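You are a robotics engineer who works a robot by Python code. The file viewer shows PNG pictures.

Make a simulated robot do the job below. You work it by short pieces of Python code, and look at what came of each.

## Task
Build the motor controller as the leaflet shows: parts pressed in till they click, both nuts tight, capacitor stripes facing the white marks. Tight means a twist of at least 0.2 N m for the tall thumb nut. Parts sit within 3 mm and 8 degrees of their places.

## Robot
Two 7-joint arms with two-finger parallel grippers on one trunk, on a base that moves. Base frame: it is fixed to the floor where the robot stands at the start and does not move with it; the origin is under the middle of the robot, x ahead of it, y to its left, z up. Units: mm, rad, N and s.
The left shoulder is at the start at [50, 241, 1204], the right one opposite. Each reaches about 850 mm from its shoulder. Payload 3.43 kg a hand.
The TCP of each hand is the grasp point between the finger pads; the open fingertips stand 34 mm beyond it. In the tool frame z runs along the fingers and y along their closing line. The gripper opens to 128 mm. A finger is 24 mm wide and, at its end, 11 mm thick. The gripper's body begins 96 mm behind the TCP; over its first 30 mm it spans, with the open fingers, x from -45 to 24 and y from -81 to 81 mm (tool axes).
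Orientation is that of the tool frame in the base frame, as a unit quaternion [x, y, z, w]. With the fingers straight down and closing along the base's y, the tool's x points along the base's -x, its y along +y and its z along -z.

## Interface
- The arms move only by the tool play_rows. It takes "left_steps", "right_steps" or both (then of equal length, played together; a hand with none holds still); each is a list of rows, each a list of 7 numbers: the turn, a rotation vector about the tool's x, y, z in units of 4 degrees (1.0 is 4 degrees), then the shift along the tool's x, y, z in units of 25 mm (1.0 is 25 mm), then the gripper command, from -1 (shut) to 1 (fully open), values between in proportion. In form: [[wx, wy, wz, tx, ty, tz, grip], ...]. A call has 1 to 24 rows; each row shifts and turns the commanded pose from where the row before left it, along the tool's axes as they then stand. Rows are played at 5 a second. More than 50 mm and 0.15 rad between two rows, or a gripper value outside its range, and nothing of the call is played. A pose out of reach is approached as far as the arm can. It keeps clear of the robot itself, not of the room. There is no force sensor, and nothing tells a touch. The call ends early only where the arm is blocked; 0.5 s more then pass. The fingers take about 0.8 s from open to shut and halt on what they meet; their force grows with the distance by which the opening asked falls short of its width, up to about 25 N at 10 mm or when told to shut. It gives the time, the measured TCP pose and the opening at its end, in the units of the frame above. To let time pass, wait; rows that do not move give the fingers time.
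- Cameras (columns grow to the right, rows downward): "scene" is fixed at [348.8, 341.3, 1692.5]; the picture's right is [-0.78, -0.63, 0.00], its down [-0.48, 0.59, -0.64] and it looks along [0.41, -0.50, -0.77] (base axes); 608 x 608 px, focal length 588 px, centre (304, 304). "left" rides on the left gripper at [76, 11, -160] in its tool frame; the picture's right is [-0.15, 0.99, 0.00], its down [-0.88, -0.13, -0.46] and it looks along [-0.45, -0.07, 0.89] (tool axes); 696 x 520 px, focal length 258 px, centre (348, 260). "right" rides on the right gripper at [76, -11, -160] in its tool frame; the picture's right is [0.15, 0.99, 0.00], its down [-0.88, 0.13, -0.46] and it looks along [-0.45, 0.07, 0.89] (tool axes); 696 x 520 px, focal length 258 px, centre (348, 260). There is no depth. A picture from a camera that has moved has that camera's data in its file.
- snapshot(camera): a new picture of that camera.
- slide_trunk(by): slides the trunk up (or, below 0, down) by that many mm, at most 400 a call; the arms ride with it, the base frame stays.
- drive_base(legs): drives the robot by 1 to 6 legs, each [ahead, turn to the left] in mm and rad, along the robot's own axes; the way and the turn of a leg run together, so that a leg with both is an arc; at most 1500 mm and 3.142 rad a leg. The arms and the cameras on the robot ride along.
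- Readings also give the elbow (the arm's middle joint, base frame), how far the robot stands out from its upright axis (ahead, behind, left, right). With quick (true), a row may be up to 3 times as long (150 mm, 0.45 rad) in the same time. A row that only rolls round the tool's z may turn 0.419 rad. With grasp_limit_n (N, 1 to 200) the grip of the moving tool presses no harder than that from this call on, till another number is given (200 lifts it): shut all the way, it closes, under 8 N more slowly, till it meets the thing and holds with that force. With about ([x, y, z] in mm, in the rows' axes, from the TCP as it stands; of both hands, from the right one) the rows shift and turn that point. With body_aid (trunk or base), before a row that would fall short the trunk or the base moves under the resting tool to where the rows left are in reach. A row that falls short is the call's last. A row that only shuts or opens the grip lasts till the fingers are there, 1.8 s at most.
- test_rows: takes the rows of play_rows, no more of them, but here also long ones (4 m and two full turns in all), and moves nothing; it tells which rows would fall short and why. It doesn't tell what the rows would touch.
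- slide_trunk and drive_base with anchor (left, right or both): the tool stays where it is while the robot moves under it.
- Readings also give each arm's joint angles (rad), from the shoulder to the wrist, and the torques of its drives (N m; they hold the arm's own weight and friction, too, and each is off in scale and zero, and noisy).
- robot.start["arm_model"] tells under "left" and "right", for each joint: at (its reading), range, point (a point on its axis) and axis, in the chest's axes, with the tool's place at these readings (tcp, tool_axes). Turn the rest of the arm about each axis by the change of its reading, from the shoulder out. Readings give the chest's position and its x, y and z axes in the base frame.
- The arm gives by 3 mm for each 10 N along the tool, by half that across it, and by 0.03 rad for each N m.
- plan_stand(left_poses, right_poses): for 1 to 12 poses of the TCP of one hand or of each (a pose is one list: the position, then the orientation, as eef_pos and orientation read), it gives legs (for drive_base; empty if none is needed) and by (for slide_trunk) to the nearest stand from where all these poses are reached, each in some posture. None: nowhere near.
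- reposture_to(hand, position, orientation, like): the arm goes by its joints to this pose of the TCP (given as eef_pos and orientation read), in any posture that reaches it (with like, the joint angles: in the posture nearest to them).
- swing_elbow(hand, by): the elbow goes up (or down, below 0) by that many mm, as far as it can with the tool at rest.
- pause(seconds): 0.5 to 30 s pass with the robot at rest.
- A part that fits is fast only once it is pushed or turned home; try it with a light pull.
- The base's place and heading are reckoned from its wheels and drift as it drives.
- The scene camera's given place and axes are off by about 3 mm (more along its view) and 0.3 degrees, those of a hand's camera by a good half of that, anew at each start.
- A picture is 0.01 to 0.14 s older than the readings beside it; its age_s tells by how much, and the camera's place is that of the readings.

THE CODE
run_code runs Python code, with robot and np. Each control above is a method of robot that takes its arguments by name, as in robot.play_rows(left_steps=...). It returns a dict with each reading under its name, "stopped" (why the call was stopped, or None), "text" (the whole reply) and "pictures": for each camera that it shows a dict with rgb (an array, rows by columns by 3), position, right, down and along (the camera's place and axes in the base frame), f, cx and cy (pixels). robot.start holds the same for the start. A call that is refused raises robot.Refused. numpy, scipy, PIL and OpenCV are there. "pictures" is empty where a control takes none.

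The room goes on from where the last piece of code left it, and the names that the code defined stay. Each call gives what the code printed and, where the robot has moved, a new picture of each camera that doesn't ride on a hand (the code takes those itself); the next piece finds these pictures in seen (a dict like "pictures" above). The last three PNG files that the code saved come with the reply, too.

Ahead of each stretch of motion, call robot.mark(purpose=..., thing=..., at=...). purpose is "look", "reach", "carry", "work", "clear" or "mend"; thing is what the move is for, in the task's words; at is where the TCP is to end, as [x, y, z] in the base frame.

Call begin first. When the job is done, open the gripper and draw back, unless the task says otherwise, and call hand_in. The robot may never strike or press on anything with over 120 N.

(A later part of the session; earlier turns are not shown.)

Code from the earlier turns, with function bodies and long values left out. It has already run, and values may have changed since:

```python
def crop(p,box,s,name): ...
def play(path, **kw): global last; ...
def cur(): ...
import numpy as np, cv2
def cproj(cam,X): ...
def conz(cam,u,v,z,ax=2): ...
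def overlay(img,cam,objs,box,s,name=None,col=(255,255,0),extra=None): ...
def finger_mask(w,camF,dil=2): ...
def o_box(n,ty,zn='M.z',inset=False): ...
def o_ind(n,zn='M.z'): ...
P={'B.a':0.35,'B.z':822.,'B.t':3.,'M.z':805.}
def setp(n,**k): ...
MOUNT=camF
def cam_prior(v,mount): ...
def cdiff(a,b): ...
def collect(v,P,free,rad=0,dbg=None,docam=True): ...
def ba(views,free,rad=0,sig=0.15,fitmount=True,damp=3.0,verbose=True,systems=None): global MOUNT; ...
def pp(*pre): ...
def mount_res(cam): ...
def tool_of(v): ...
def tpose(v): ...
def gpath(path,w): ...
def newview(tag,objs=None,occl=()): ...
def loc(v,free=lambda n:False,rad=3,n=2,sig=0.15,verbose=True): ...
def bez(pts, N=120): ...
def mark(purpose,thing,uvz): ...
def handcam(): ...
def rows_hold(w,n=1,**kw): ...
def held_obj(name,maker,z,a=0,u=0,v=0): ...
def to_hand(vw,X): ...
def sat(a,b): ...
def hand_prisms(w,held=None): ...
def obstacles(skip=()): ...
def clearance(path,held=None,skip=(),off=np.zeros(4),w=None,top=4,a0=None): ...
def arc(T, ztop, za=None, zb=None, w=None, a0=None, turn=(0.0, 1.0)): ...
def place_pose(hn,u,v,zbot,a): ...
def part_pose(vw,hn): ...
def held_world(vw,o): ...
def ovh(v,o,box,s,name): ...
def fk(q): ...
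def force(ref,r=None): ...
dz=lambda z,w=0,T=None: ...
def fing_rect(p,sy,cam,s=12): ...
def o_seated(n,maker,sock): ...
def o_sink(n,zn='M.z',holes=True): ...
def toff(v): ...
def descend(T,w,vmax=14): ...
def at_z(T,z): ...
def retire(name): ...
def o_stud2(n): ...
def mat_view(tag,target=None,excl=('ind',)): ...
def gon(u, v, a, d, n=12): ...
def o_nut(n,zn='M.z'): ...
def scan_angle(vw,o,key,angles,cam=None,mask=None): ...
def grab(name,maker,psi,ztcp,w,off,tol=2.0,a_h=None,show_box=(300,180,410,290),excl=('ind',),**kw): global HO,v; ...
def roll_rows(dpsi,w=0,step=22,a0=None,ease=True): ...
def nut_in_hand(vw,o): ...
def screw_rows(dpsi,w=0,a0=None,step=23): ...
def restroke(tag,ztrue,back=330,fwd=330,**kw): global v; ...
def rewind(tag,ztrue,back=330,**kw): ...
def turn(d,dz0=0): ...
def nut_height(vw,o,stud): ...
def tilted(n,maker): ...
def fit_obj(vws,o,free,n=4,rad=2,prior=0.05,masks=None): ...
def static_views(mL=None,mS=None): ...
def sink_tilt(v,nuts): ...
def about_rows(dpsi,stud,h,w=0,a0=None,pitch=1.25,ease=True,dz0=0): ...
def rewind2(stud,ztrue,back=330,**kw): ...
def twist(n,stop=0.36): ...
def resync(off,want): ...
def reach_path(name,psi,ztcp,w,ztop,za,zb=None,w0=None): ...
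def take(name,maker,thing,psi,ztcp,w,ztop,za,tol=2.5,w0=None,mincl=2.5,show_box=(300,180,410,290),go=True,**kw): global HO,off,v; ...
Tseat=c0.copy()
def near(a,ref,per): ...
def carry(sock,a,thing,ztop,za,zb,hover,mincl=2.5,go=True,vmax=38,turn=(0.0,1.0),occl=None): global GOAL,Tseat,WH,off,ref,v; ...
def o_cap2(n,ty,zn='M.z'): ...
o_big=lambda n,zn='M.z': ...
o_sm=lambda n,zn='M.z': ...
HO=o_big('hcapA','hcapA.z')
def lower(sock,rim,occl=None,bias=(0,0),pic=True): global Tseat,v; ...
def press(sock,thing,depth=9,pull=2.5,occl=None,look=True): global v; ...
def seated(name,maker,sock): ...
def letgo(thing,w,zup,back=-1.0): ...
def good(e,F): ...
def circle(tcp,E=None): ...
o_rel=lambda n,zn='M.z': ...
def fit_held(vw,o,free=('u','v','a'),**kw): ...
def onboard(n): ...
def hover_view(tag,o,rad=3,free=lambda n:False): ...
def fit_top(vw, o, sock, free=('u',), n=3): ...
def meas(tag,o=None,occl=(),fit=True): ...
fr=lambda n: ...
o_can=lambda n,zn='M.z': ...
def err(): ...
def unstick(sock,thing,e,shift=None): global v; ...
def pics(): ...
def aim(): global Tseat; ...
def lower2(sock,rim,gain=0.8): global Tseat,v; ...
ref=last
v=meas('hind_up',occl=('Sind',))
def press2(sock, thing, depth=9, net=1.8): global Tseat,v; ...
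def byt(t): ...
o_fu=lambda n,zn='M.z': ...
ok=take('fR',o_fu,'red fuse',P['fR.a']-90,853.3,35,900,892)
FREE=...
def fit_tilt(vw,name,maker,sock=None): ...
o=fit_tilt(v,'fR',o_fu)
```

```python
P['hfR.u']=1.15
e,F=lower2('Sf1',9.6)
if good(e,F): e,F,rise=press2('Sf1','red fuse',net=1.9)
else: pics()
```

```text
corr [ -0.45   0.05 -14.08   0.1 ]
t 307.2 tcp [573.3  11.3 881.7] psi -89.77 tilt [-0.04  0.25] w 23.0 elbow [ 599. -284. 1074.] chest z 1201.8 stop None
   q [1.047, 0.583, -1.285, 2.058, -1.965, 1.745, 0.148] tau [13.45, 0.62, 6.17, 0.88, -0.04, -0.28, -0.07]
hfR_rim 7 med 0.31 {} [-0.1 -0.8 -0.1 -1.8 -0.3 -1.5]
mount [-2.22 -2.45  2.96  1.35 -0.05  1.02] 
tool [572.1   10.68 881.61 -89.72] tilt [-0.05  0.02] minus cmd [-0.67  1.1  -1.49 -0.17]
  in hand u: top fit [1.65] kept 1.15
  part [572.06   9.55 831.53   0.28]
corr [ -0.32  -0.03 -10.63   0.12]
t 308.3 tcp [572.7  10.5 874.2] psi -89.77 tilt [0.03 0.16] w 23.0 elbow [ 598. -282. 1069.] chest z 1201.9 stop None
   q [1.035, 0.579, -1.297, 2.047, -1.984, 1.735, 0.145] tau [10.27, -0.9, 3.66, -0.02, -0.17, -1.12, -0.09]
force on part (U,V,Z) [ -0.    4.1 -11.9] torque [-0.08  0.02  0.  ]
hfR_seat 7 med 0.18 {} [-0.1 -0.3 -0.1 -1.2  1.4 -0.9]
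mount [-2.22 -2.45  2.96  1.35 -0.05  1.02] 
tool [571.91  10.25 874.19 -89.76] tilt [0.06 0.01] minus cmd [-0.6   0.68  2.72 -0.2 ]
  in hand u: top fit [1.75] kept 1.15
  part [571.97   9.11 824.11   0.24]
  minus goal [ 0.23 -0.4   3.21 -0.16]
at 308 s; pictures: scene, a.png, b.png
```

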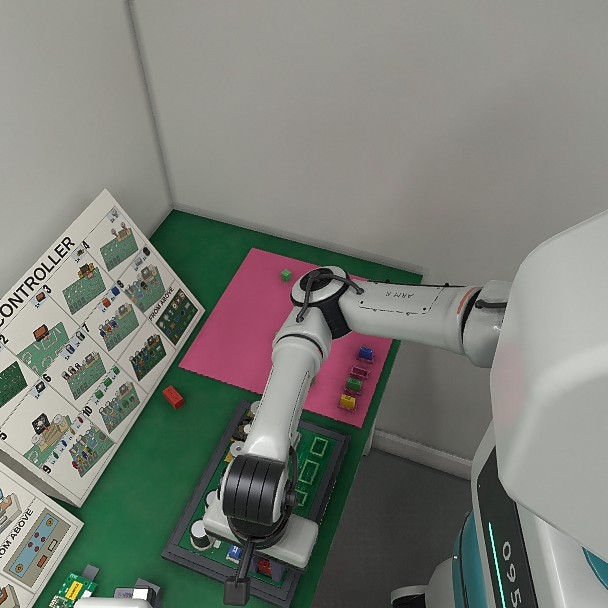

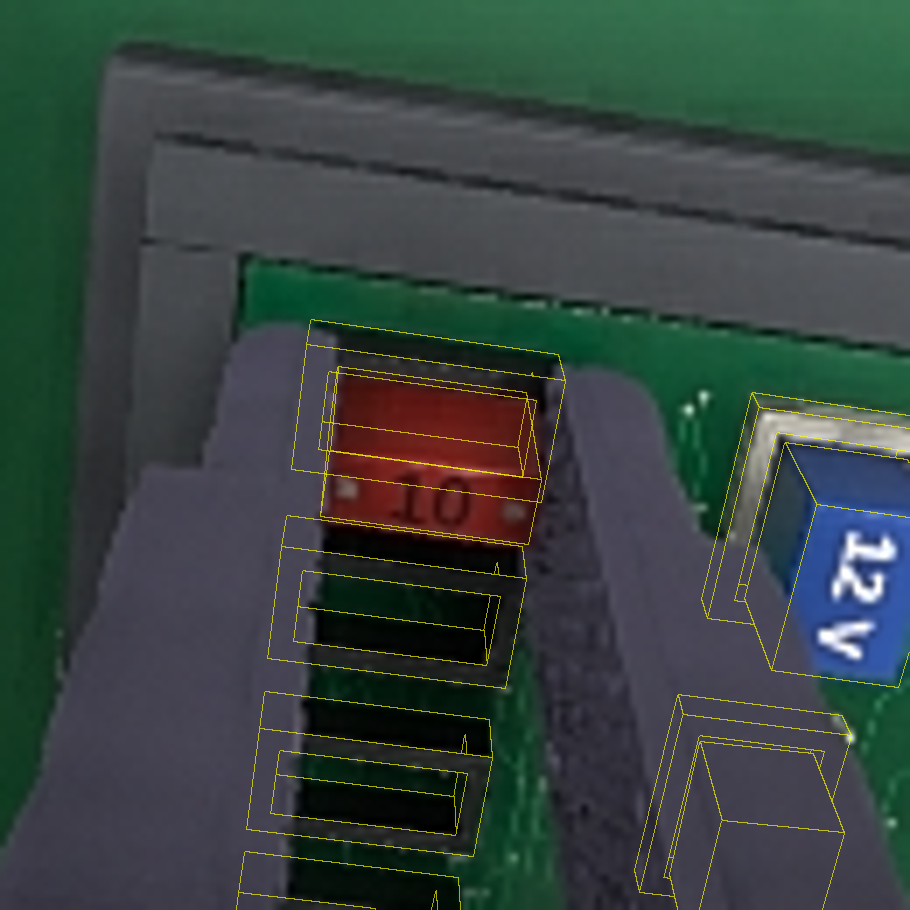

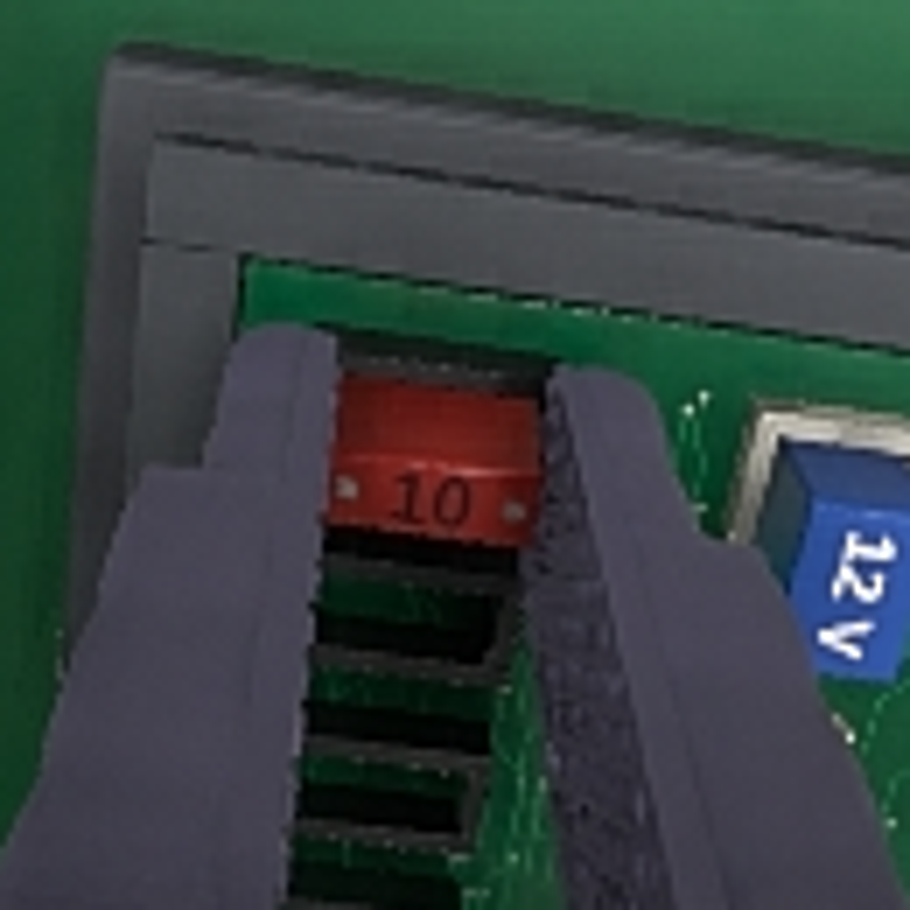

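```python
mark('work','red fuse',Tseat)
play([dz(-3),dz(-5),dz(-6.5),dz(-6.5)])
force(ref);v=meas('hfR_press',occl=('Sf1',));print(err().round(2));pics()
```

```text
t 309.1 tcp [571.8  10.  869. ] psi -89.77 tilt [0.03 0.16] w 23.0 elbow [ 598. -287. 1064.] chest z 1201.9 stop None
   q [1.028, 0.579, -1.304, 2.044, -1.995, 1.726, 0.141] tau [9.23, -2.28, 1.79, 0.2, -0.09, -1.42, -0.06]
force on part (U,V,Z) [ -1.7   5.8 -16.8] torque [-0.18 -0.2  -0.02]
hfR_press 7 med 0.19 {} [-0.2 -0.1  0.5 -1.3  0.1  0.2]
mount [-2.22 -2.45  2.96  1.35 -0.05  1.02] 
tool [571.69  10.46 869.83 -89.73] tilt [ 0.15 -0.12] minus cmd [-0.82  0.89  3.86 -0.18]
  in hand u: top fit [1.73] kept 1.15
  part [571.83   9.2  819.76   0.27]
[ 0.1  -0.32 -1.14 -0.13]
at 309 s; pictures: scene, a.png, b.png
```

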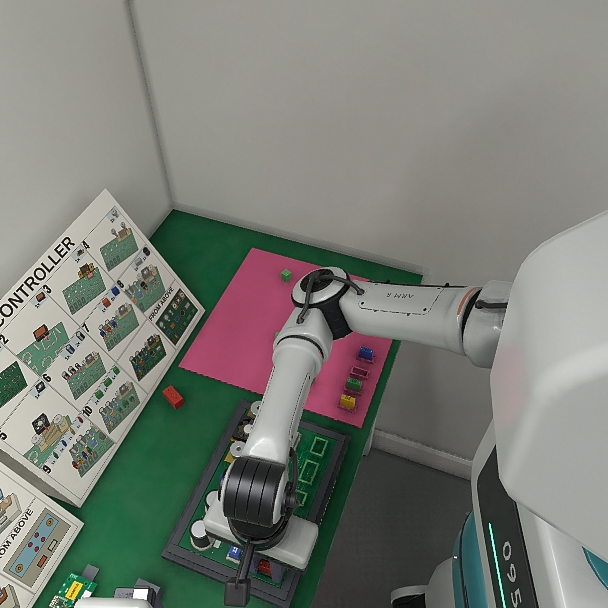

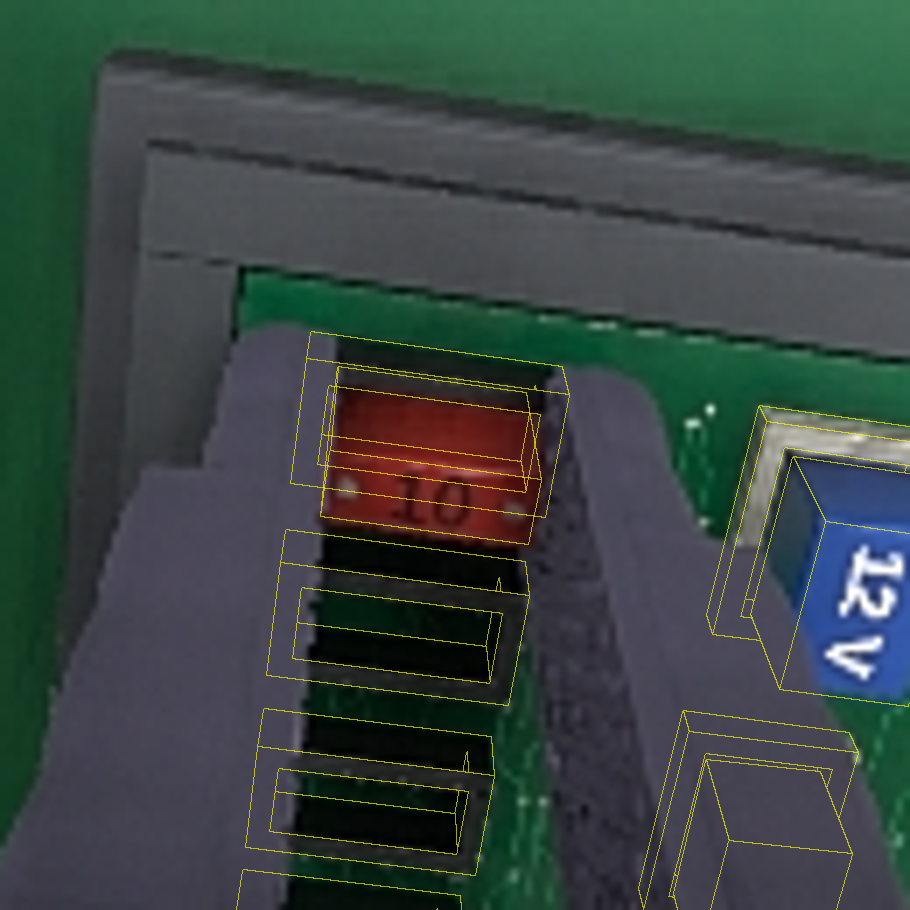

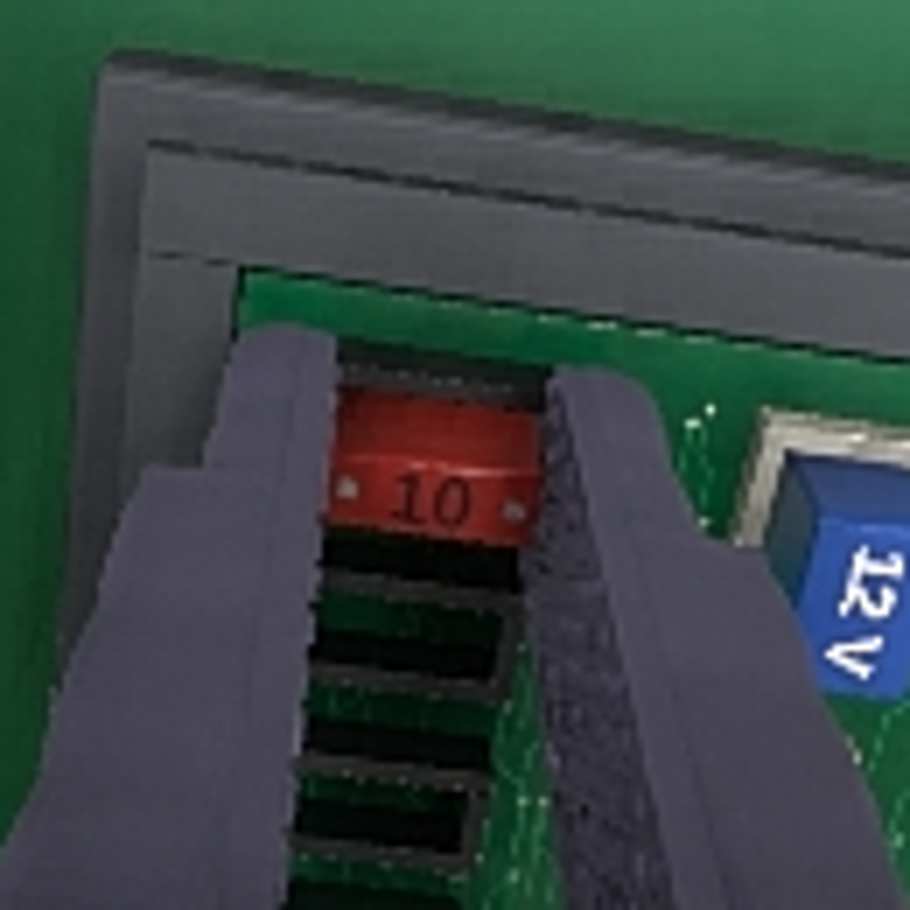

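```python
def pull(sock,net=1.9,depth=7):
    global v,Tseat
    hn=HO.name;o0=byt(hn+'_rim')['off'][2]
    z0=tpose(v)[0][2];Tseat[2]=z0-o0;d0=cur()[2]-Tseat[2]
    play([dz(d0/2),dz(-0.7),dz(net*0.6),dz(net)])
    F=force(ref);v=meas(hn+'_pull',occl=(sock,));e=err();rise=tpose(v)[0][2]-z0
    print('  minus goal',e.round(2),'RISE %.2f of %.1f'%(rise,net));pics();return e,F,rise
e,F,rise=pull('Sf1',2.0)
```

```text
t 310.0 tcp [571.8   9.8 869.2] psi -89.70 tilt [-0.14  0.18] w 23.0 elbow [ 598. -283. 1070.] chest z 1201.6 stop None
   q [1.028, 0.585, -1.3, 2.047, -1.991, 1.724, 0.141] tau [16.27, 0.02, 7.64, 1.04, 0.1, -0.03, -0.12]
force on part (U,V,Z) [ 0.9 -0.6  6.2] torque [-0.09  0.26  0.02]
hfR_pull 7 med 0.20 {} [ 0.2  0.   0.9 -1.1 -1.7  0.6]
mount [-2.22 -2.45  2.96  1.35 -0.05  1.02] 
tool [571.79  10.2  870.09 -89.73] tilt [0.02 0.17] minus cmd [-0.72  0.63 -3.24 -0.18]
  in hand u: top fit [1.71] kept 1.15
  part [571.81   9.2  820.01   0.27]
  minus goal [ 0.08 -0.32 -0.89 -0.13] RISE 0.26 of 2.0
at 310 s; pictures: scene, a.png, b.png
```

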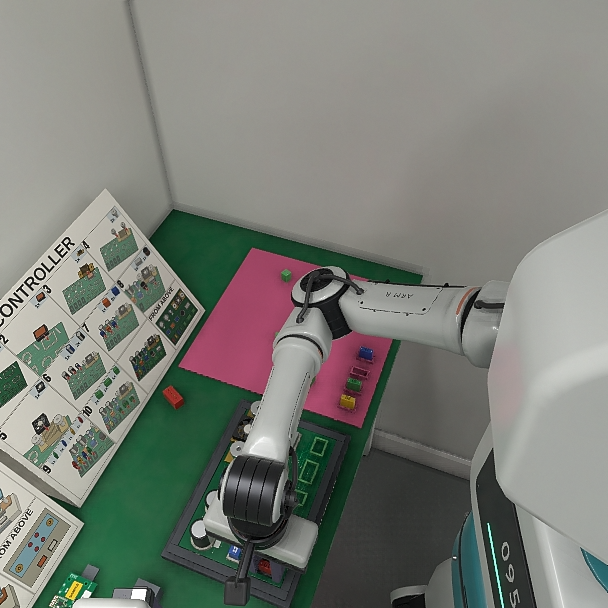

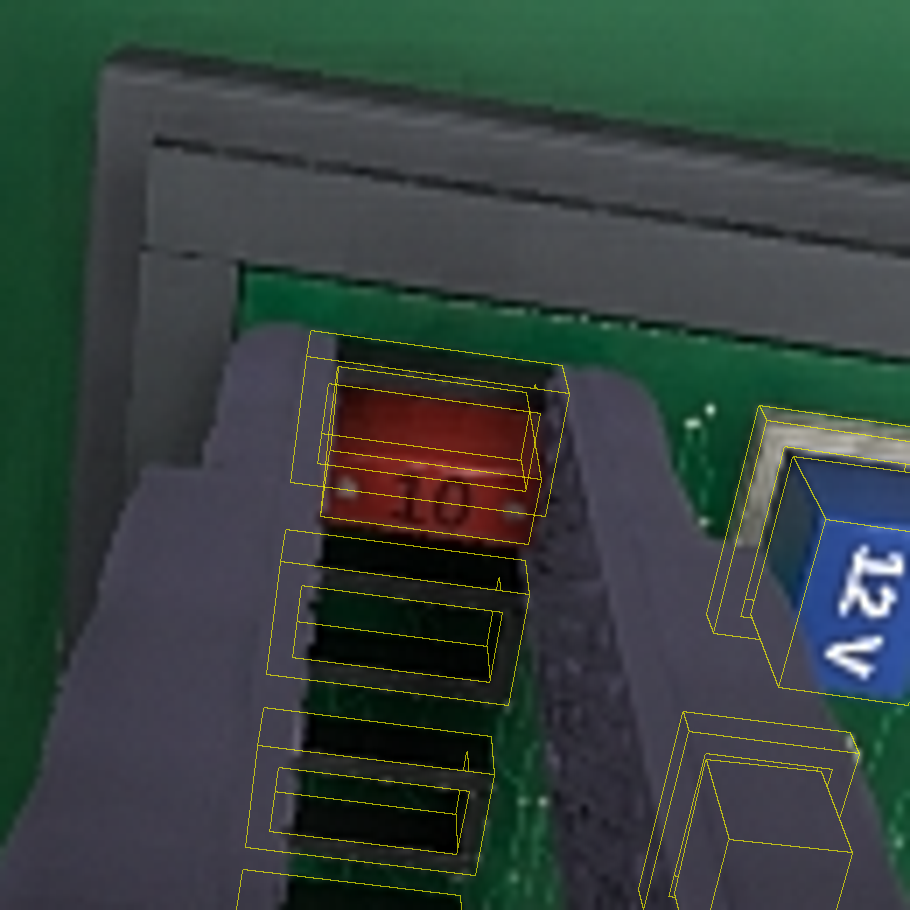

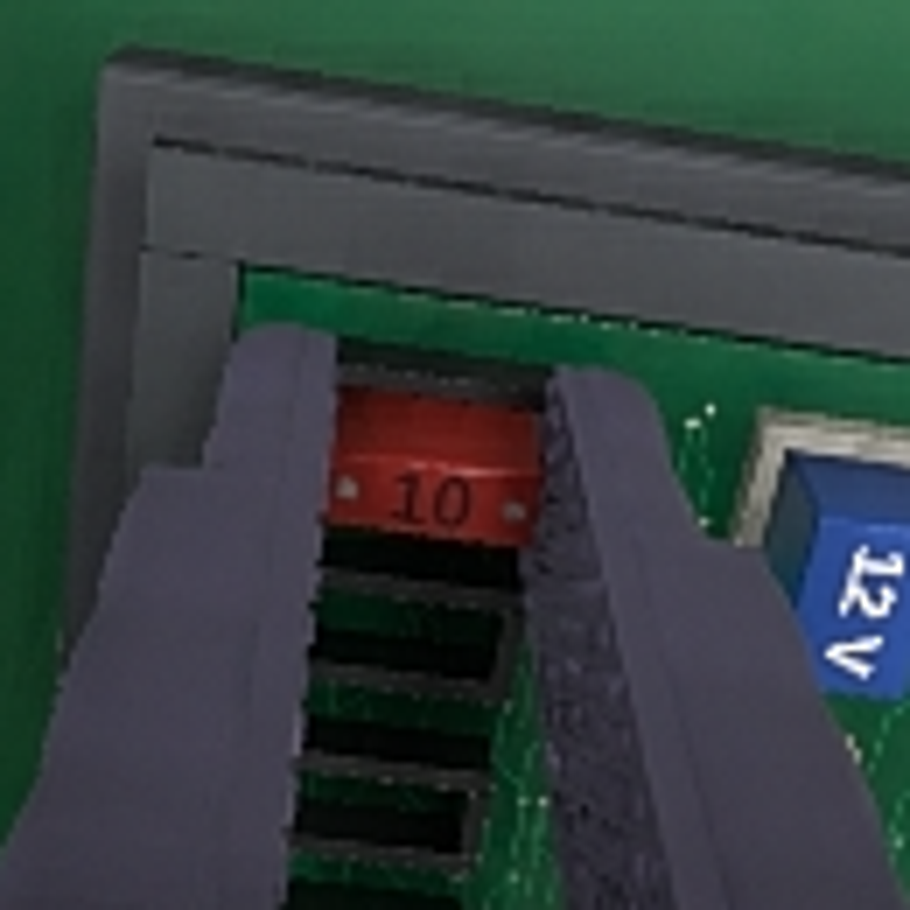

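```python
play([dz(-1.5),dz(-5.5),dz(-8.8),dz(-8.8)])
force(ref);v=meas('hfR_press2',occl=('Sf1',));print(err().round(2))
```

```text
t 311.1 tcp [571.6   9.8 868.9] psi -89.77 tilt [0.09 0.07] w 23.0 elbow [ 597. -285. 1066.] chest z 1201.8 stop None
   q [1.028, 0.581, -1.304, 2.042, -1.995, 1.724, 0.14] tau [7.53, 0.78, 1.12, -0.3, -0.54, -1.36, -0.1]
force on part (U,V,Z) [  0.4   4.5 -21.7] torque [ 0.09 -0.18  0.02]
hfR_press2 7 med 0.18 {} [-0.2  0.2  0.7 -0.8 -0.2  0. ]
mount [-2.22 -2.45  2.96  1.35 -0.06  1.02] 
tool [571.6   10.38 869.83 -89.72] tilt [0.23 0.01] minus cmd [-0.91  0.81  7.31 -0.16]
  in hand u: top fit [1.69] kept 1.15
  part [571.8    9.24 819.76   0.28]
[ 0.07 -0.27 -1.14 -0.12]
at 311 s; pictures: scene
```

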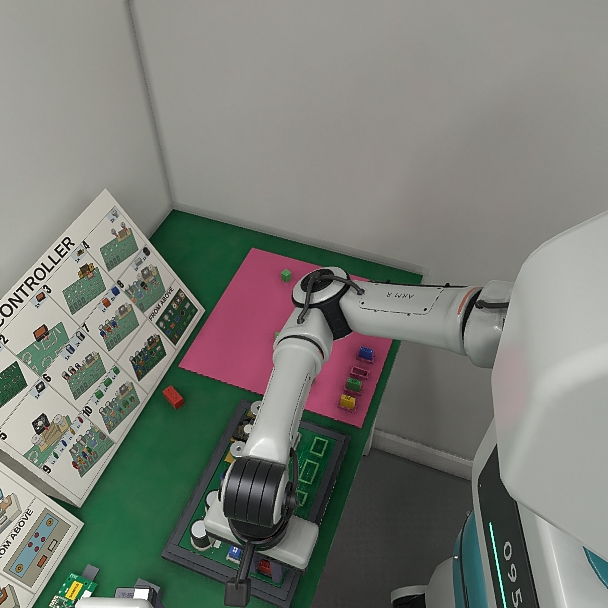

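```python
def letgo(thing,w,zup,back=0.):
    mark('clear',thing,at_z(cur(),zup))
    d0=cur()[2]-Tseat[2]
    play(([dz(d0/2)] if d0<-4 else [])+[dz(back),dz(back,w)])
def dots_u(vw,hn):
    hc=handcam();zt=P[hn+'.z']+P['fuse.h'];img=vw['img'].astype(float).min(2);out=[]
    for sy in(-1,1):
        c=cproj(hc,np.array([[P[hn+'.u'],sy*8.6,zt]]))[0];x0,y0=int(c[0])-3,int(c[1])-3
        pa=img[y0:y0+7,x0:x0+7];wt=np.clip(pa-(np.median(pa)+0.35*(pa.max()-np.median(pa))),0,None)
        yy,xx=np.mgrid[:7,:7];out.append(conz(hc,x0+0.5+(wt*xx).sum()/wt.sum(),y0+0.5+(wt*yy).sum()/wt.sum(),zt))
    out=np.array(out);m=out.mean(0);d=out[1]-out[0]
    print('dots centre',m[:2].round(2),'angle %.1f'%np.degrees(np.arctan2(d[1],d[0])),'span %.1f'%np.hypot(*d[:2]));return m
dots_u(byt('hfR_hover'),'hfR');dots_u(byt('fR_grip'),'hfR')
seated('fR',o_fu,'Sf1');P['fR.z']=821.5;P['fR.v']=9.5
letgo('red fuse',35,897)
def take_fuse(n,thing,ztop=900,za=895):
    global FREE
    FREE=None
    ok=take(n,o_fu,thing,-89.6,853.3,35,ztop,za)
    if ok:
        hn='h'+n;FREE=('u',);P[hn+'.v']=0.;P[hn+'.a']=90.
        print('mat-based u',to_hand(v,[P[n+'_m.u'],P[n+'_m.v'],P['M.z']+15])[0].round(2));dots_u(v,hn)
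        overlay(v['img'],handcam(),[HO.fn(P)],(300,180,410,290),8,'a.png')
    return ok
print(take_fuse('fY','yellow fuse'))
```

```text
dots centre [1.31 0.14] angle 90.2 span 18.1
dots centre [1.06 0.02] angle 89.9 span 17.9
t 312.2 tcp [571.4  12.4 869.6] psi -89.61 tilt [0.09 0.07] w 35.2 elbow [ 596. -282. 1066.] chest z 1202.5 stop None
   q [1.03, 0.576, -1.304, 2.044, -1.993, 1.728, 0.145] tau [13.07, 0.67, 5.99, 1.35, -0.03, -0.34, -0.08]
clear [('fR', (5.9, 'finger', 1)), ('fY', (6.1, 'finger', 13)), ('Sf2', (11.0, 'finger', 0)), ('relB1', (15.1, 'finger', 0)), ('jig', (16.0, 'finger', 0)), ('fG', (16.8, 'finger', 13))]
t 315.4 tcp [ 553.3 -291.4  852.8] psi -89.70 tilt [0. 0.] w 35.2 elbow [ 414. -517. 1230.] chest z 1202.6 stop None
   q [0.73, 1.737, -1.288, 2.375, -1.901, 1.107, -0.489] tau [3.13, 8.74, 3.58, 0.13, -0.03, -0.31, -0.03]
fY_pre 6 med 0.24 {'nutB': 2.4} [ 1.1  0.1  1.  -0.2 -1.  -2.4]
mount [-2.22 -2.45  2.96  1.35 -0.06  1.02] max step 0.42
tool [ 554.58 -290.86  853.07  -89.83] tilt [-0.   -0.05] minus cmd [-0.79  1.89 -1.93 -0.13]
fY [np.float64(554.88), np.float64(-290.57), np.float64(-0.5)] moved [np.float64(0.31), np.float64(0.09), np.float64(-1.1)] seen
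in hand frame [ -0.34   0.3  -49.69]
t 316.1 tcp [ 553.3 -291.4  852.8] psi -89.70 tilt [0. 0.] w 23.1 elbow [ 414. -517. 1230.] chest z 1202.6 stop None
   q [0.73, 1.737, -1.288, 2.375, -1.901, 1.107, -0.489] tau [3.7, 9.2, 4.23, 0.0, 0.02, -0.18, -0.07]
tool [ 554.31 -290.86  853.07  -89.95] tilt [-0.01 -0.03] minus cmd [-1.06  1.9  -1.93 -0.25]
held hfY {'u': np.float64(0.17), 'v': np.float64(1.5), 'z': -50.1, 'a': np.float64(90.25)} sd [0.1  0.36 0.92] noise 17.3
mat-based u -0.31
dots centre [-0.62  0.23] angle 91.3 span 18.3
True
at 316 s; pictures: scene, a.png
```

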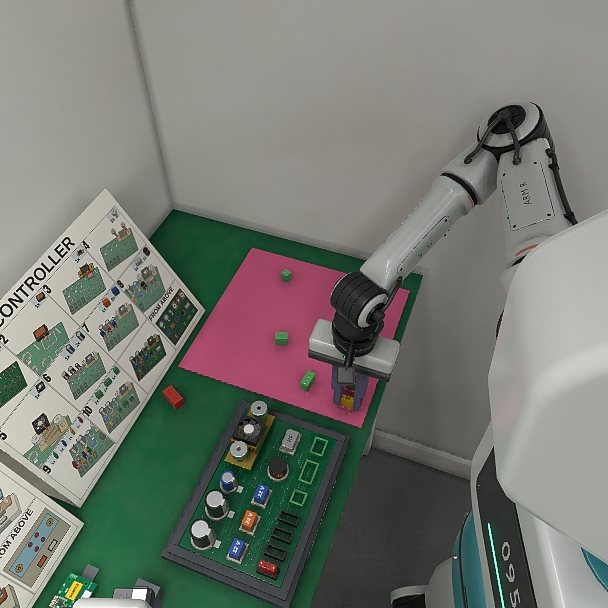

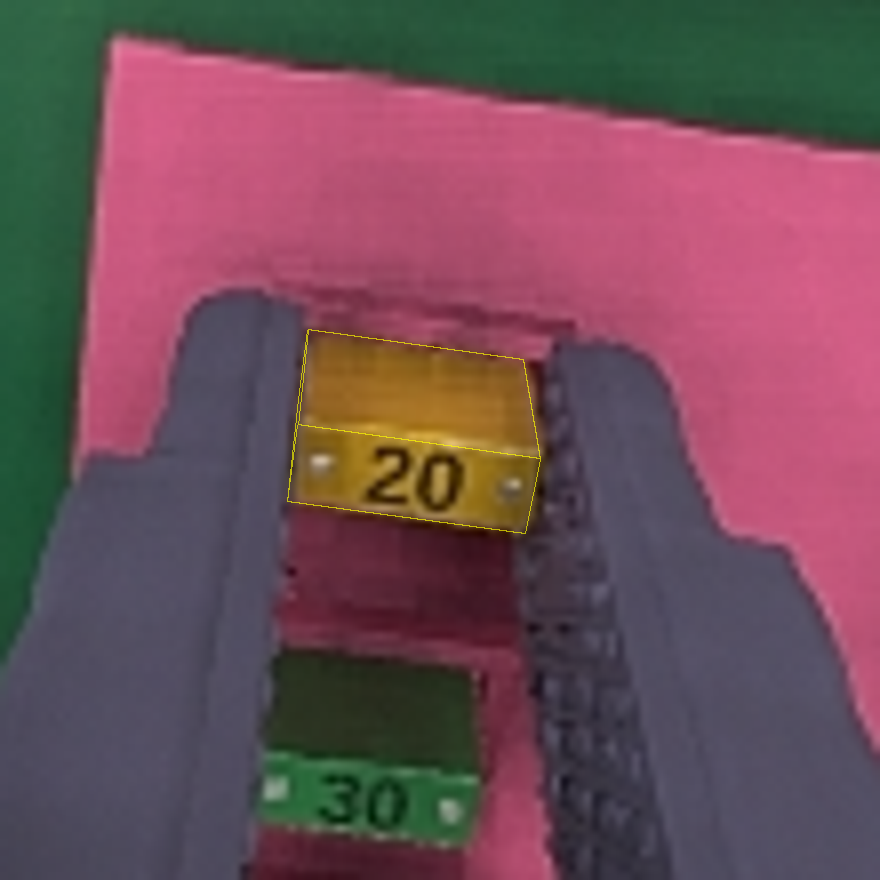

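```python
def put_fuse(n,sock,thing,u,ztop=900,za=885,zb=893):
    hn='h'+n;P[hn+'.u']=u
    if not carry(sock,0.4,thing,ztop,za,zb,14.5): return False
    P[hn+'.u']=u;dots_u(v,hn)
    e,F=lower2(sock,9.6)
    if not(e[2]<5 and np.abs(e[:2]).max()<1.3): pics();return False
    e,F,rise=press2(sock,thing,depth=9.5,net=2.0)
    return rise<0.6 and e[2]<0
OFFB=np.array([-0.9,1.0,-1.6,-0.05])
print(put_fuse('fY','Sf2','yellow fuse',-0.35))
```

```text
12 rows to [572.8 -17.7 872.6 -89.6   0. ]
clear [('Sf2', (4.8, 'held', 10)), ('fR', (10.4, 'finger', 11)), ('jig', (13.5, 'held', 10)), ('Sf3', (15.1, 'held', 11)), ('Sf4', (17.7, 'held', 8)), ('fG', (18.7, 'finger', 0))]
t 318.9 tcp [572.5 -16.8 885.8] psi -89.70 tilt [0. 0.] w 23.1 elbow [ 593. -310. 1077.] chest z 1202.8 stop None
   q [1.031, 0.674, -1.264, 2.133, -1.95, 1.747, 0.133] tau [13.77, -0.21, 5.86, 0.23, 0.02, -0.11, -0.1]
hfY_hover 11 med 0.15 {} [-0.5 -0.3  0.4 -1.1  0.1 -0.6]
mount [-2.22 -2.45  2.96  1.35 -0.06  1.02] 
tool [571.65 -17.72 885.65 -89.72] tilt [ 0.06 -0.01] minus cmd [-1.16  0.02 -1.45 -0.17]
held hfY {'u': np.float64(-0.18), 'v': 0.0, 'z': -50.1, 'a': 90.0} sd [0.1] noise 19.2
part [571.71 -17.55 835.55   0.28] goal [571.92 -16.38 820.9    0.4 ]
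dots centre [-0.54  0.32] angle 91.8 span 19.0
corr [  0.21   1.   -14.65   0.12]
t 319.8 tcp [571.6 -14.9 881.2] psi -89.61 tilt [-0.16  0.02] w 23.1 elbow [ 592. -311. 1076.] chest z 1202.8 stop None
   q [1.026, 0.67, -1.271, 2.122, -1.96, 1.738, 0.127] tau [12.8, 0.9, 5.63, 0.76, -0.09, -0.31, -0.1]
hfY_rim 10 med 0.15 {} [ 0.5 -0.5  0.1  0.7 -2.4  0.2]
mount [-2.22 -2.45  2.96  1.35 -0.06  1.02] 
tool [572.05 -16.32 881.09 -89.7 ] tilt [ 0.06 -0.09] minus cmd [-0.98  0.42 -1.55 -0.27]
  in hand u: top fit [0.15] kept -0.35
  part [572.1  -16.05 831.     0.3 ]
corr [ -0.18  -0.33 -10.1    0.1 ]
t 320.8 tcp [572.3 -16.1 872.5] psi -89.61 tilt [0. 0.] w 23.1 elbow [ 591. -312. 1072.] chest z 1202.9 stop None
   q [1.014, 0.672, -1.283, 2.115, -1.979, 1.723, 0.12] tau [10.35, 0.67, 3.34, -0.24, -0.27, -0.82, -0.1]
force on part (U,V,Z) [  0.1   2.3 -11.7] torque [ 0.16 -0.14  0.  ]
hfY_seat 10 med 0.14 {} [-0.1 -0.8  0.9 -1.1 -1.   0.6]
mount [-2.22 -2.45  2.96  1.35 -0.06  1.02] 
tool [571.84 -16.91 873.87 -89.63] tilt [ 0.18 -0.13] minus cmd [-1.19  0.09  2.32 -0.2 ]
  in hand u: top fit [0.28] kept -0.35
  part [572.   -16.67 823.77   0.37]
  minus goal [ 0.09 -0.29  2.87 -0.03]
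t 321.6 tcp [572.1 -15.8 869.1] psi -89.61 tilt [ 0.07 -0.09] w 23.1 elbow [ 590. -312. 1068.] chest z 1201.9 stop None
   q [1.005, 0.672, -1.288, 2.108, -1.991, 1.714, 0.115] tau [7.55, 0.78, 1.28, -0.53, -0.49, -1.12, -0.05]
force on part (U,V,Z) [ -0.3   3.5 -20.3] torque [ 0.2  -0.34 -0.04]
hfY_press 8 med 0.08 {} [-0.4 -1.1  0.6 -2.5  0.6 -1. ]
mount [-2.22 -2.45  2.96  1.35 -0.06  1.02] 
tool [571.87 -16.79 869.49 -89.66] tilt [ 0.19 -0.25] minus cmd [-1.16  0.21  6.43 -0.23]
  in hand u: top fit [0.24] kept -0.35
  part [572.04 -16.65 819.39   0.34]
  neutral moved to 871.04
t 322.7 tcp [572.2 -15.9 869.6] psi -89.70 tilt [-0.09 -0.07] w 23.1 elbow [ 592. -314. 1070.] chest z 1200.9 stop None
   q [1.007, 0.674, -1.286, 2.112, -1.986, 1.716, 0.119] tau [15.51, 0.91, 7.94, 1.83, 0.08, 0.02, -0.08]
force on part (U,V,Z) [-0.5 -1.5  8.2] torque [ 0.17 -0.05 -0.02]
hfY_pull 8 med 0.11 {} [-0.1 -0.4  0.3 -0.7 -1.6 -0.1]
mount [-2.22 -2.45  2.96  1.35 -0.06  1.02] 
tool [571.89 -16.88 870.09 -89.68] tilt [-0.   -0.06] minus cmd [-1.14  0.12 -2.95 -0.25]
  in hand u: top fit [0.27] kept -0.35
  part [571.89 -16.59 819.99   0.32]
  minus goal [-0.03 -0.2  -0.91 -0.08] RISE 0.60 of 2.0
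True
at 323 s; pictures: scene, a.png, b.png
```

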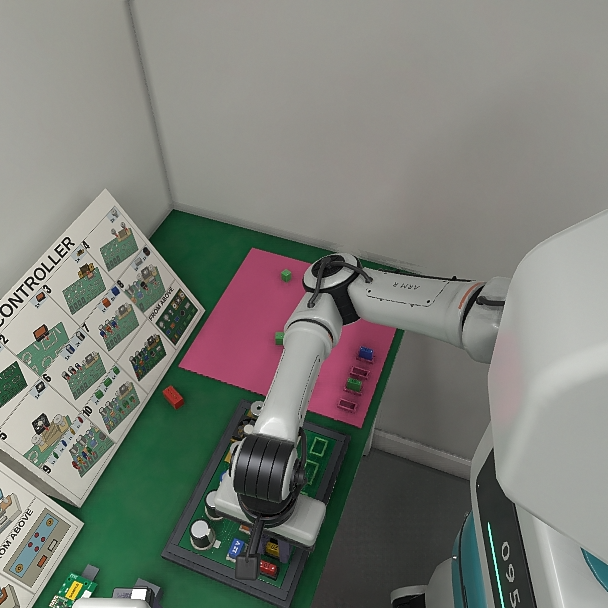

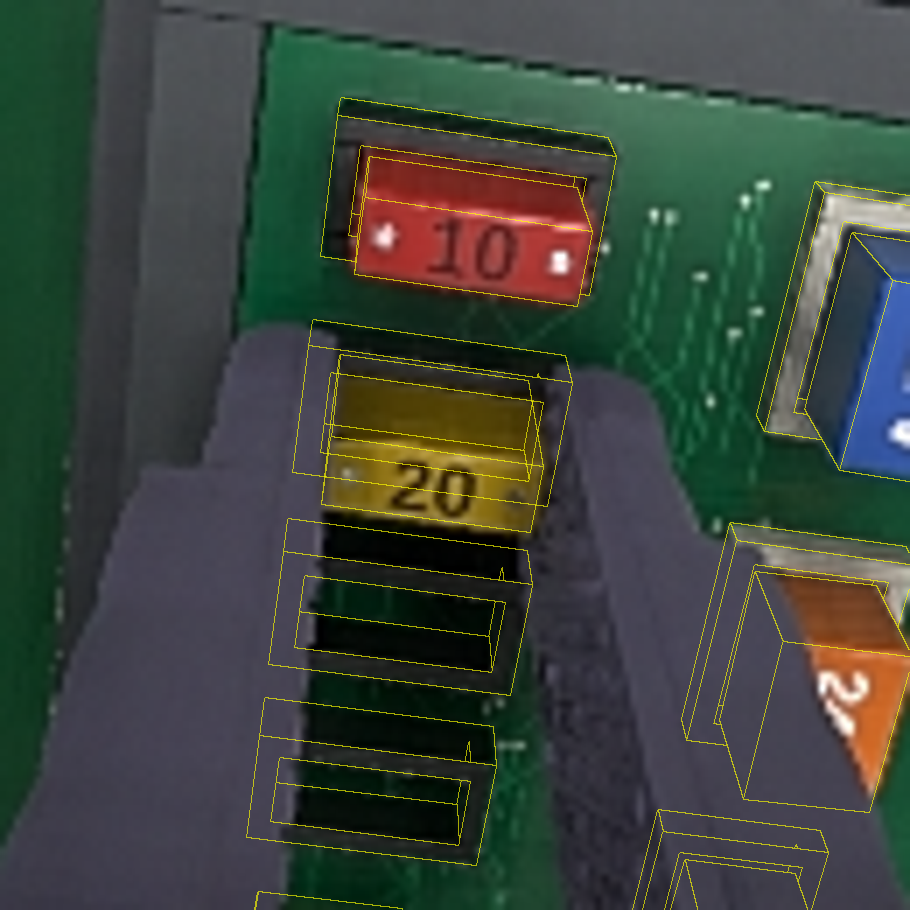

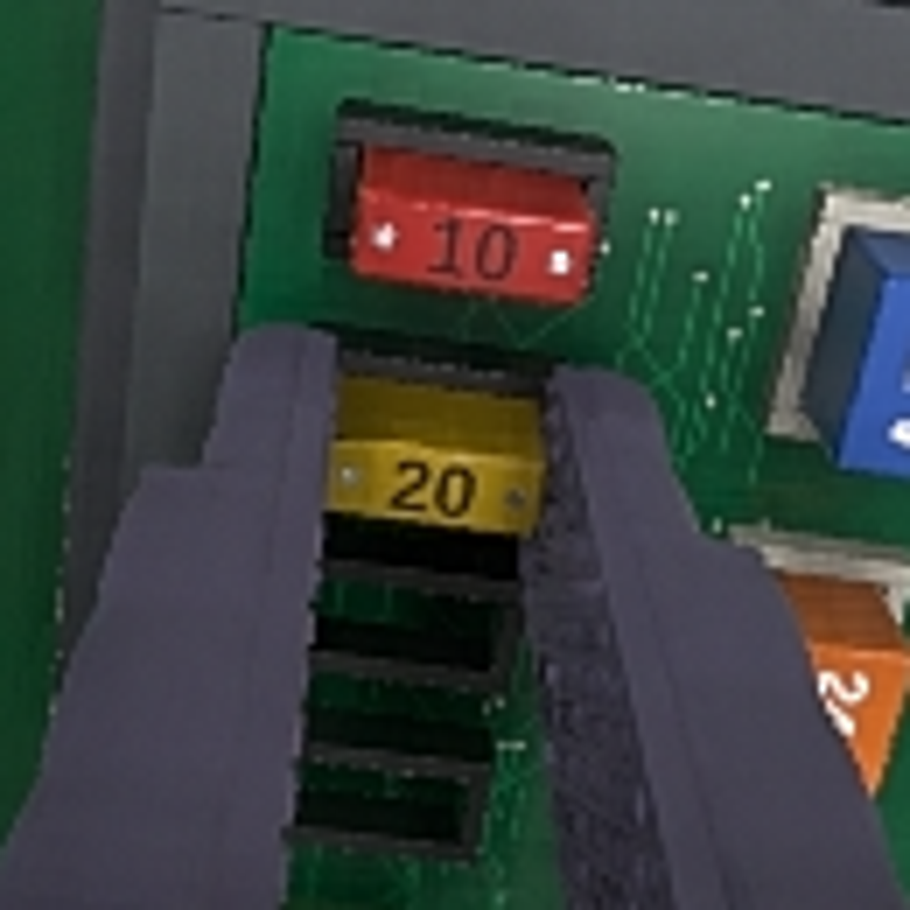

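```python
seated('fY',o_fu,'Sf2');P['fY.z']=821.5
letgo('yellow fuse',35,897)
print(take_fuse('fB','blue fuse'))
```

```text
t 323.6 tcp [572.8 -15.6 870.1] psi -89.20 tilt [-0.07  0.09] w 34.8 elbow [ 592. -314. 1070.] chest z 1201.0 stop None
   q [1.007, 0.674, -1.288, 2.112, -1.986, 1.714, 0.113] tau [12.36, 0.58, 5.34, 1.06, 0.0, -0.17, -0.06]
clear [('fY', (5.7, 'finger', 0)), ('fB', (6.1, 'finger', 15)), ('fR', (8.5, 'finger', 0)), ('Sf3', (10.4, 'finger', 0)), ('relO', (13.7, 'finger', 0)), ('relB1', (14.8, 'finger', 0))]
t 327.2 tcp [ 554.7 -399.5  854.1] psi -89.20 tilt [-0.16  0.02] w 34.8 elbow [ 355. -522. 1278.] chest z 1201.4 stop None
   q [0.778, 1.986, -1.454, 2.201, -1.7, 0.895, -0.953] tau [0.49, 9.78, 4.62, -0.55, -0.1, -0.17, -0.03]
fB_pre 4 med 0.15 {} [ 0.8  0.8 -1.2  0.1 -1.3 -1.8]
mount [-2.22 -2.45  2.96  1.35 -0.06  1.02] max step 0.18
tool [ 555.38 -398.84  852.37  -89.5 ] tilt [0.02 0.06] minus cmd [-0.51  1.59 -2.63  0.2 ]
fB [np.float64(555.64), np.float64(-397.67), np.float64(0.63)] moved [np.float64(0.55), np.float64(0.66), np.float64(-0.09)] seen
in hand frame [ -1.12   0.25 -48.99]
t 327.9 tcp [ 554.7 -399.4  854.2] psi -89.77 tilt [-0.09 -0.07] w 23.0 elbow [ 355. -522. 1278.] chest z 1201.4 stop None
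   q [0.778, 1.986, -1.454, 2.201, -1.702, 0.895, -0.946] tau [1.17, 10.43, 4.59, -0.43, 0.08, -0.2, -0.1]
tool [ 554.65 -398.78  853.72  -89.75] tilt [-0.05 -0.05] minus cmd [-1.23  1.64 -1.28 -0.05]
held hfB {'u': np.float64(0.03), 'v': np.float64(0.85), 'z': -50.74, 'a': np.float64(90.06)} sd [0.09 0.78 0.81] noise 12.2
mat-based u -1.14
dots centre [-0.59  0.02] angle 88.8 span 17.9
True
at 328 s; pictures: scene, a.png
```

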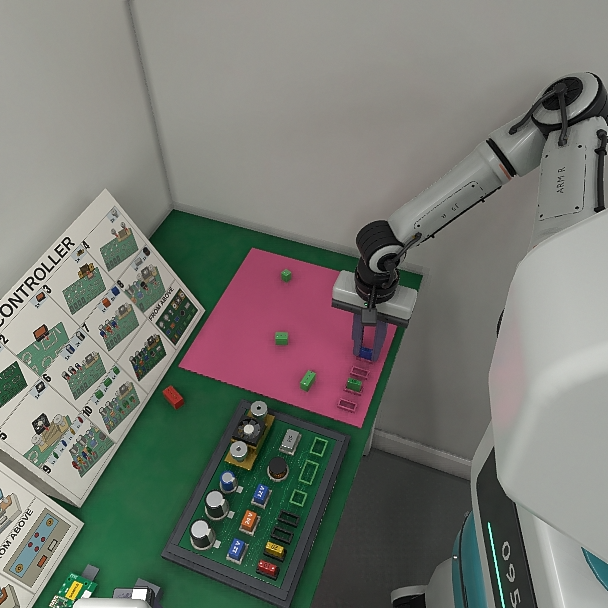

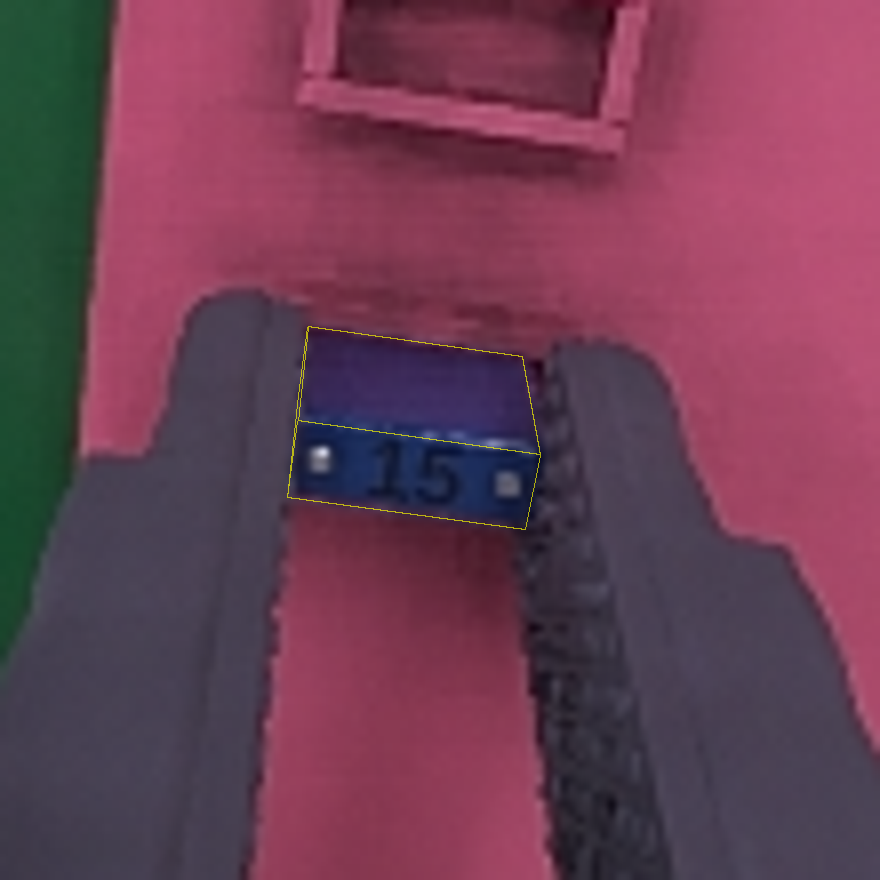

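```python
P['hfB.z']=-50.2;m=dots_u(v,'hfB')
OFFB=np.array([-1.1,0.6,-1.55,-0.15])
print(put_fuse('fB','Sf3','blue fuse',m[0]+0.12,ztop=903,za=888))
```

```text
dots centre [-0.82 -0.02] angle 88.7 span 17.8
15 rows to [573.2 -43.6 872.7 -89.4   0. ]
clear [('Sf3', (4.8, 'held', 13)), ('fY', (10.5, 'finger', 13)), ('jig', (13.5, 'held', 13)), ('Sf4', (15.1, 'held', 14)), ('fG', (20.4, 'held', 3)), ('relO', (20.5, 'finger', 14))]
t 331.2 tcp [573.2 -42.8 886.6] psi -89.19 tilt [0.07 0.48] w 22.7 elbow [ 582. -339. 1074.] chest z 1201.6 stop None
   q [0.988, 0.764, -1.216, 2.194, -1.948, 1.742, 0.086] tau [12.58, 1.76, 6.33, 0.89, 0.09, -0.1, -0.03]
hfB_hover 13 med 0.14 {} [-0.5 -0.9 -0.2 -1.2 -0.9 -0.3]
mount [-2.22 -2.45  2.96  1.35 -0.07  1.02] 
tool [572.51 -43.42 885.92 -89.16] tilt [0.15 0.38] minus cmd [-0.73  0.14 -1.23  0.29]
held hfB {'u': np.float64(-0.44), 'v': 0.0, 'z': -50.2, 'a': 90.0} sd [0.1] noise 11.1
part [572.64 -42.65 835.72   0.84] goal [572.13 -42.26 820.9    0.4 ]
dots centre [-1.21 -0.08] angle 92.0 span 17.7
corr [ -0.5    0.13 -14.82  -0.44]
t 331.9 tcp [572.3 -41.2 881.6] psi -89.77 tilt [ 0.16 -0.03] w 22.7 elbow [ 582. -340. 1073.] chest z 1201.6 stop None
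   q [0.983, 0.756, -1.227, 2.189, -1.963, 1.744, 0.099] tau [11.85, 2.09, 5.83, 1.01, -0.04, -0.33, -0.07]
hfB_rim 12 med 0.15 {} [ 0.2 -1.1  0.4 -1.2 -2.2  1.1]
mount [-2.22 -2.45  2.96  1.35 -0.07  1.02] 
tool [571.59 -42.7  881.38 -89.71] tilt [ 0.35 -0.14] minus cmd [-1.14  0.72 -1.15  0.18]
  in hand u: top fit [-0.3] kept -0.7
  part [571.89 -42.12 831.18   0.29]
corr [  0.24  -0.14 -10.28   0.11]
t 333.2 tcp [571.5 -42.3 873.5] psi -89.77 tilt [ 0.32 -0.05] w 22.7 elbow [ 581. -339. 1070.] chest z 1201.6 stop None
   q [0.967, 0.756, -1.241, 2.178, -1.988, 1.726, 0.089] tau [9.65, 1.82, 3.11, 0.51, -0.16, -0.76, -0.15]
force on part (U,V,Z) [ -0.2   2.5 -12.6] torque [ 0.06 -0.22  0.13]
hfB_seat 12 med 0.17 {} [ 0.2 -0.9  0.2 -0.6 -3.1  0.5]
mount [-2.22 -2.45  2.96  1.34 -0.07  1.02] 
tool [571.69 -43.   872.88 -89.65] tilt [ 0.41 -0.08] minus cmd [-1.23  0.43  1.63  0.25]
  in hand u: top fit [-0.28] kept -0.7
  part [572.05 -42.37 822.68   0.35]
  minus goal [-0.08 -0.11  1.78 -0.05]
t 334.0 tcp [571.5 -42.6 870.4] psi -89.77 tilt [ 0.32 -0.05] w 22.7 elbow [ 580. -338. 1070.] chest z 1200.8 stop None
   q [0.962, 0.756, -1.244, 2.173, -1.995, 1.719, 0.084] tau [5.55, 0.86, -0.4, -0.82, -0.21, -1.02, -0.02]
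force on part (U,V,Z) [ -1.1   4.2 -26.5] torque [-0.05 -0.38  0.01]
hfB_press 12 med 0.17 {} [-0.2 -0.8 -0.   0.6 -1.2  2. ]
mount [-2.22 -2.45  2.96  1.34 -0.07  1.02] 
tool [571.68 -42.99 870.33 -89.63] tilt [ 0.45 -0.05] minus cmd [-1.24  0.44  7.58  0.26]
  in hand u: top fit [-0.26] kept -0.7
  part [572.07 -42.33 820.13   0.37]
  neutral moved to 871.48
t 334.9 tcp [571.2 -43.  870.8] psi -89.77 tilt [ 0.16 -0.03] w 22.7 elbow [ 580. -338. 1070.] chest z 1200.3 stop None
   q [0.963, 0.759, -1.243, 2.18, -1.991, 1.723, 0.089] tau [14.25, 0.46, 7.32, 1.3, 0.18, 0.05, -0.08]
force on part (U,V,Z) [-0.3  0.1  5.1] torque [-0.13  0.    0.05]
hfB_pull 12 med 0.16 {} [ 0.4 -0.9  0.6  0.1 -4.9 -1. ]
mount [-2.22 -2.45  2.96  1.34 -0.07  1.02] 
tool [571.66 -43.03 870.62 -89.76] tilt [ 0.42 -0.03] minus cmd [-1.26  0.4  -2.86  0.14]
  in hand u: top fit [-0.26] kept -0.7
  part [572.02 -42.36 820.42   0.24]
  minus goal [-0.1  -0.1  -0.48 -0.16] RISE 0.29 of 2.0
True
at 335 s; pictures: scene, a.png, b.png
```

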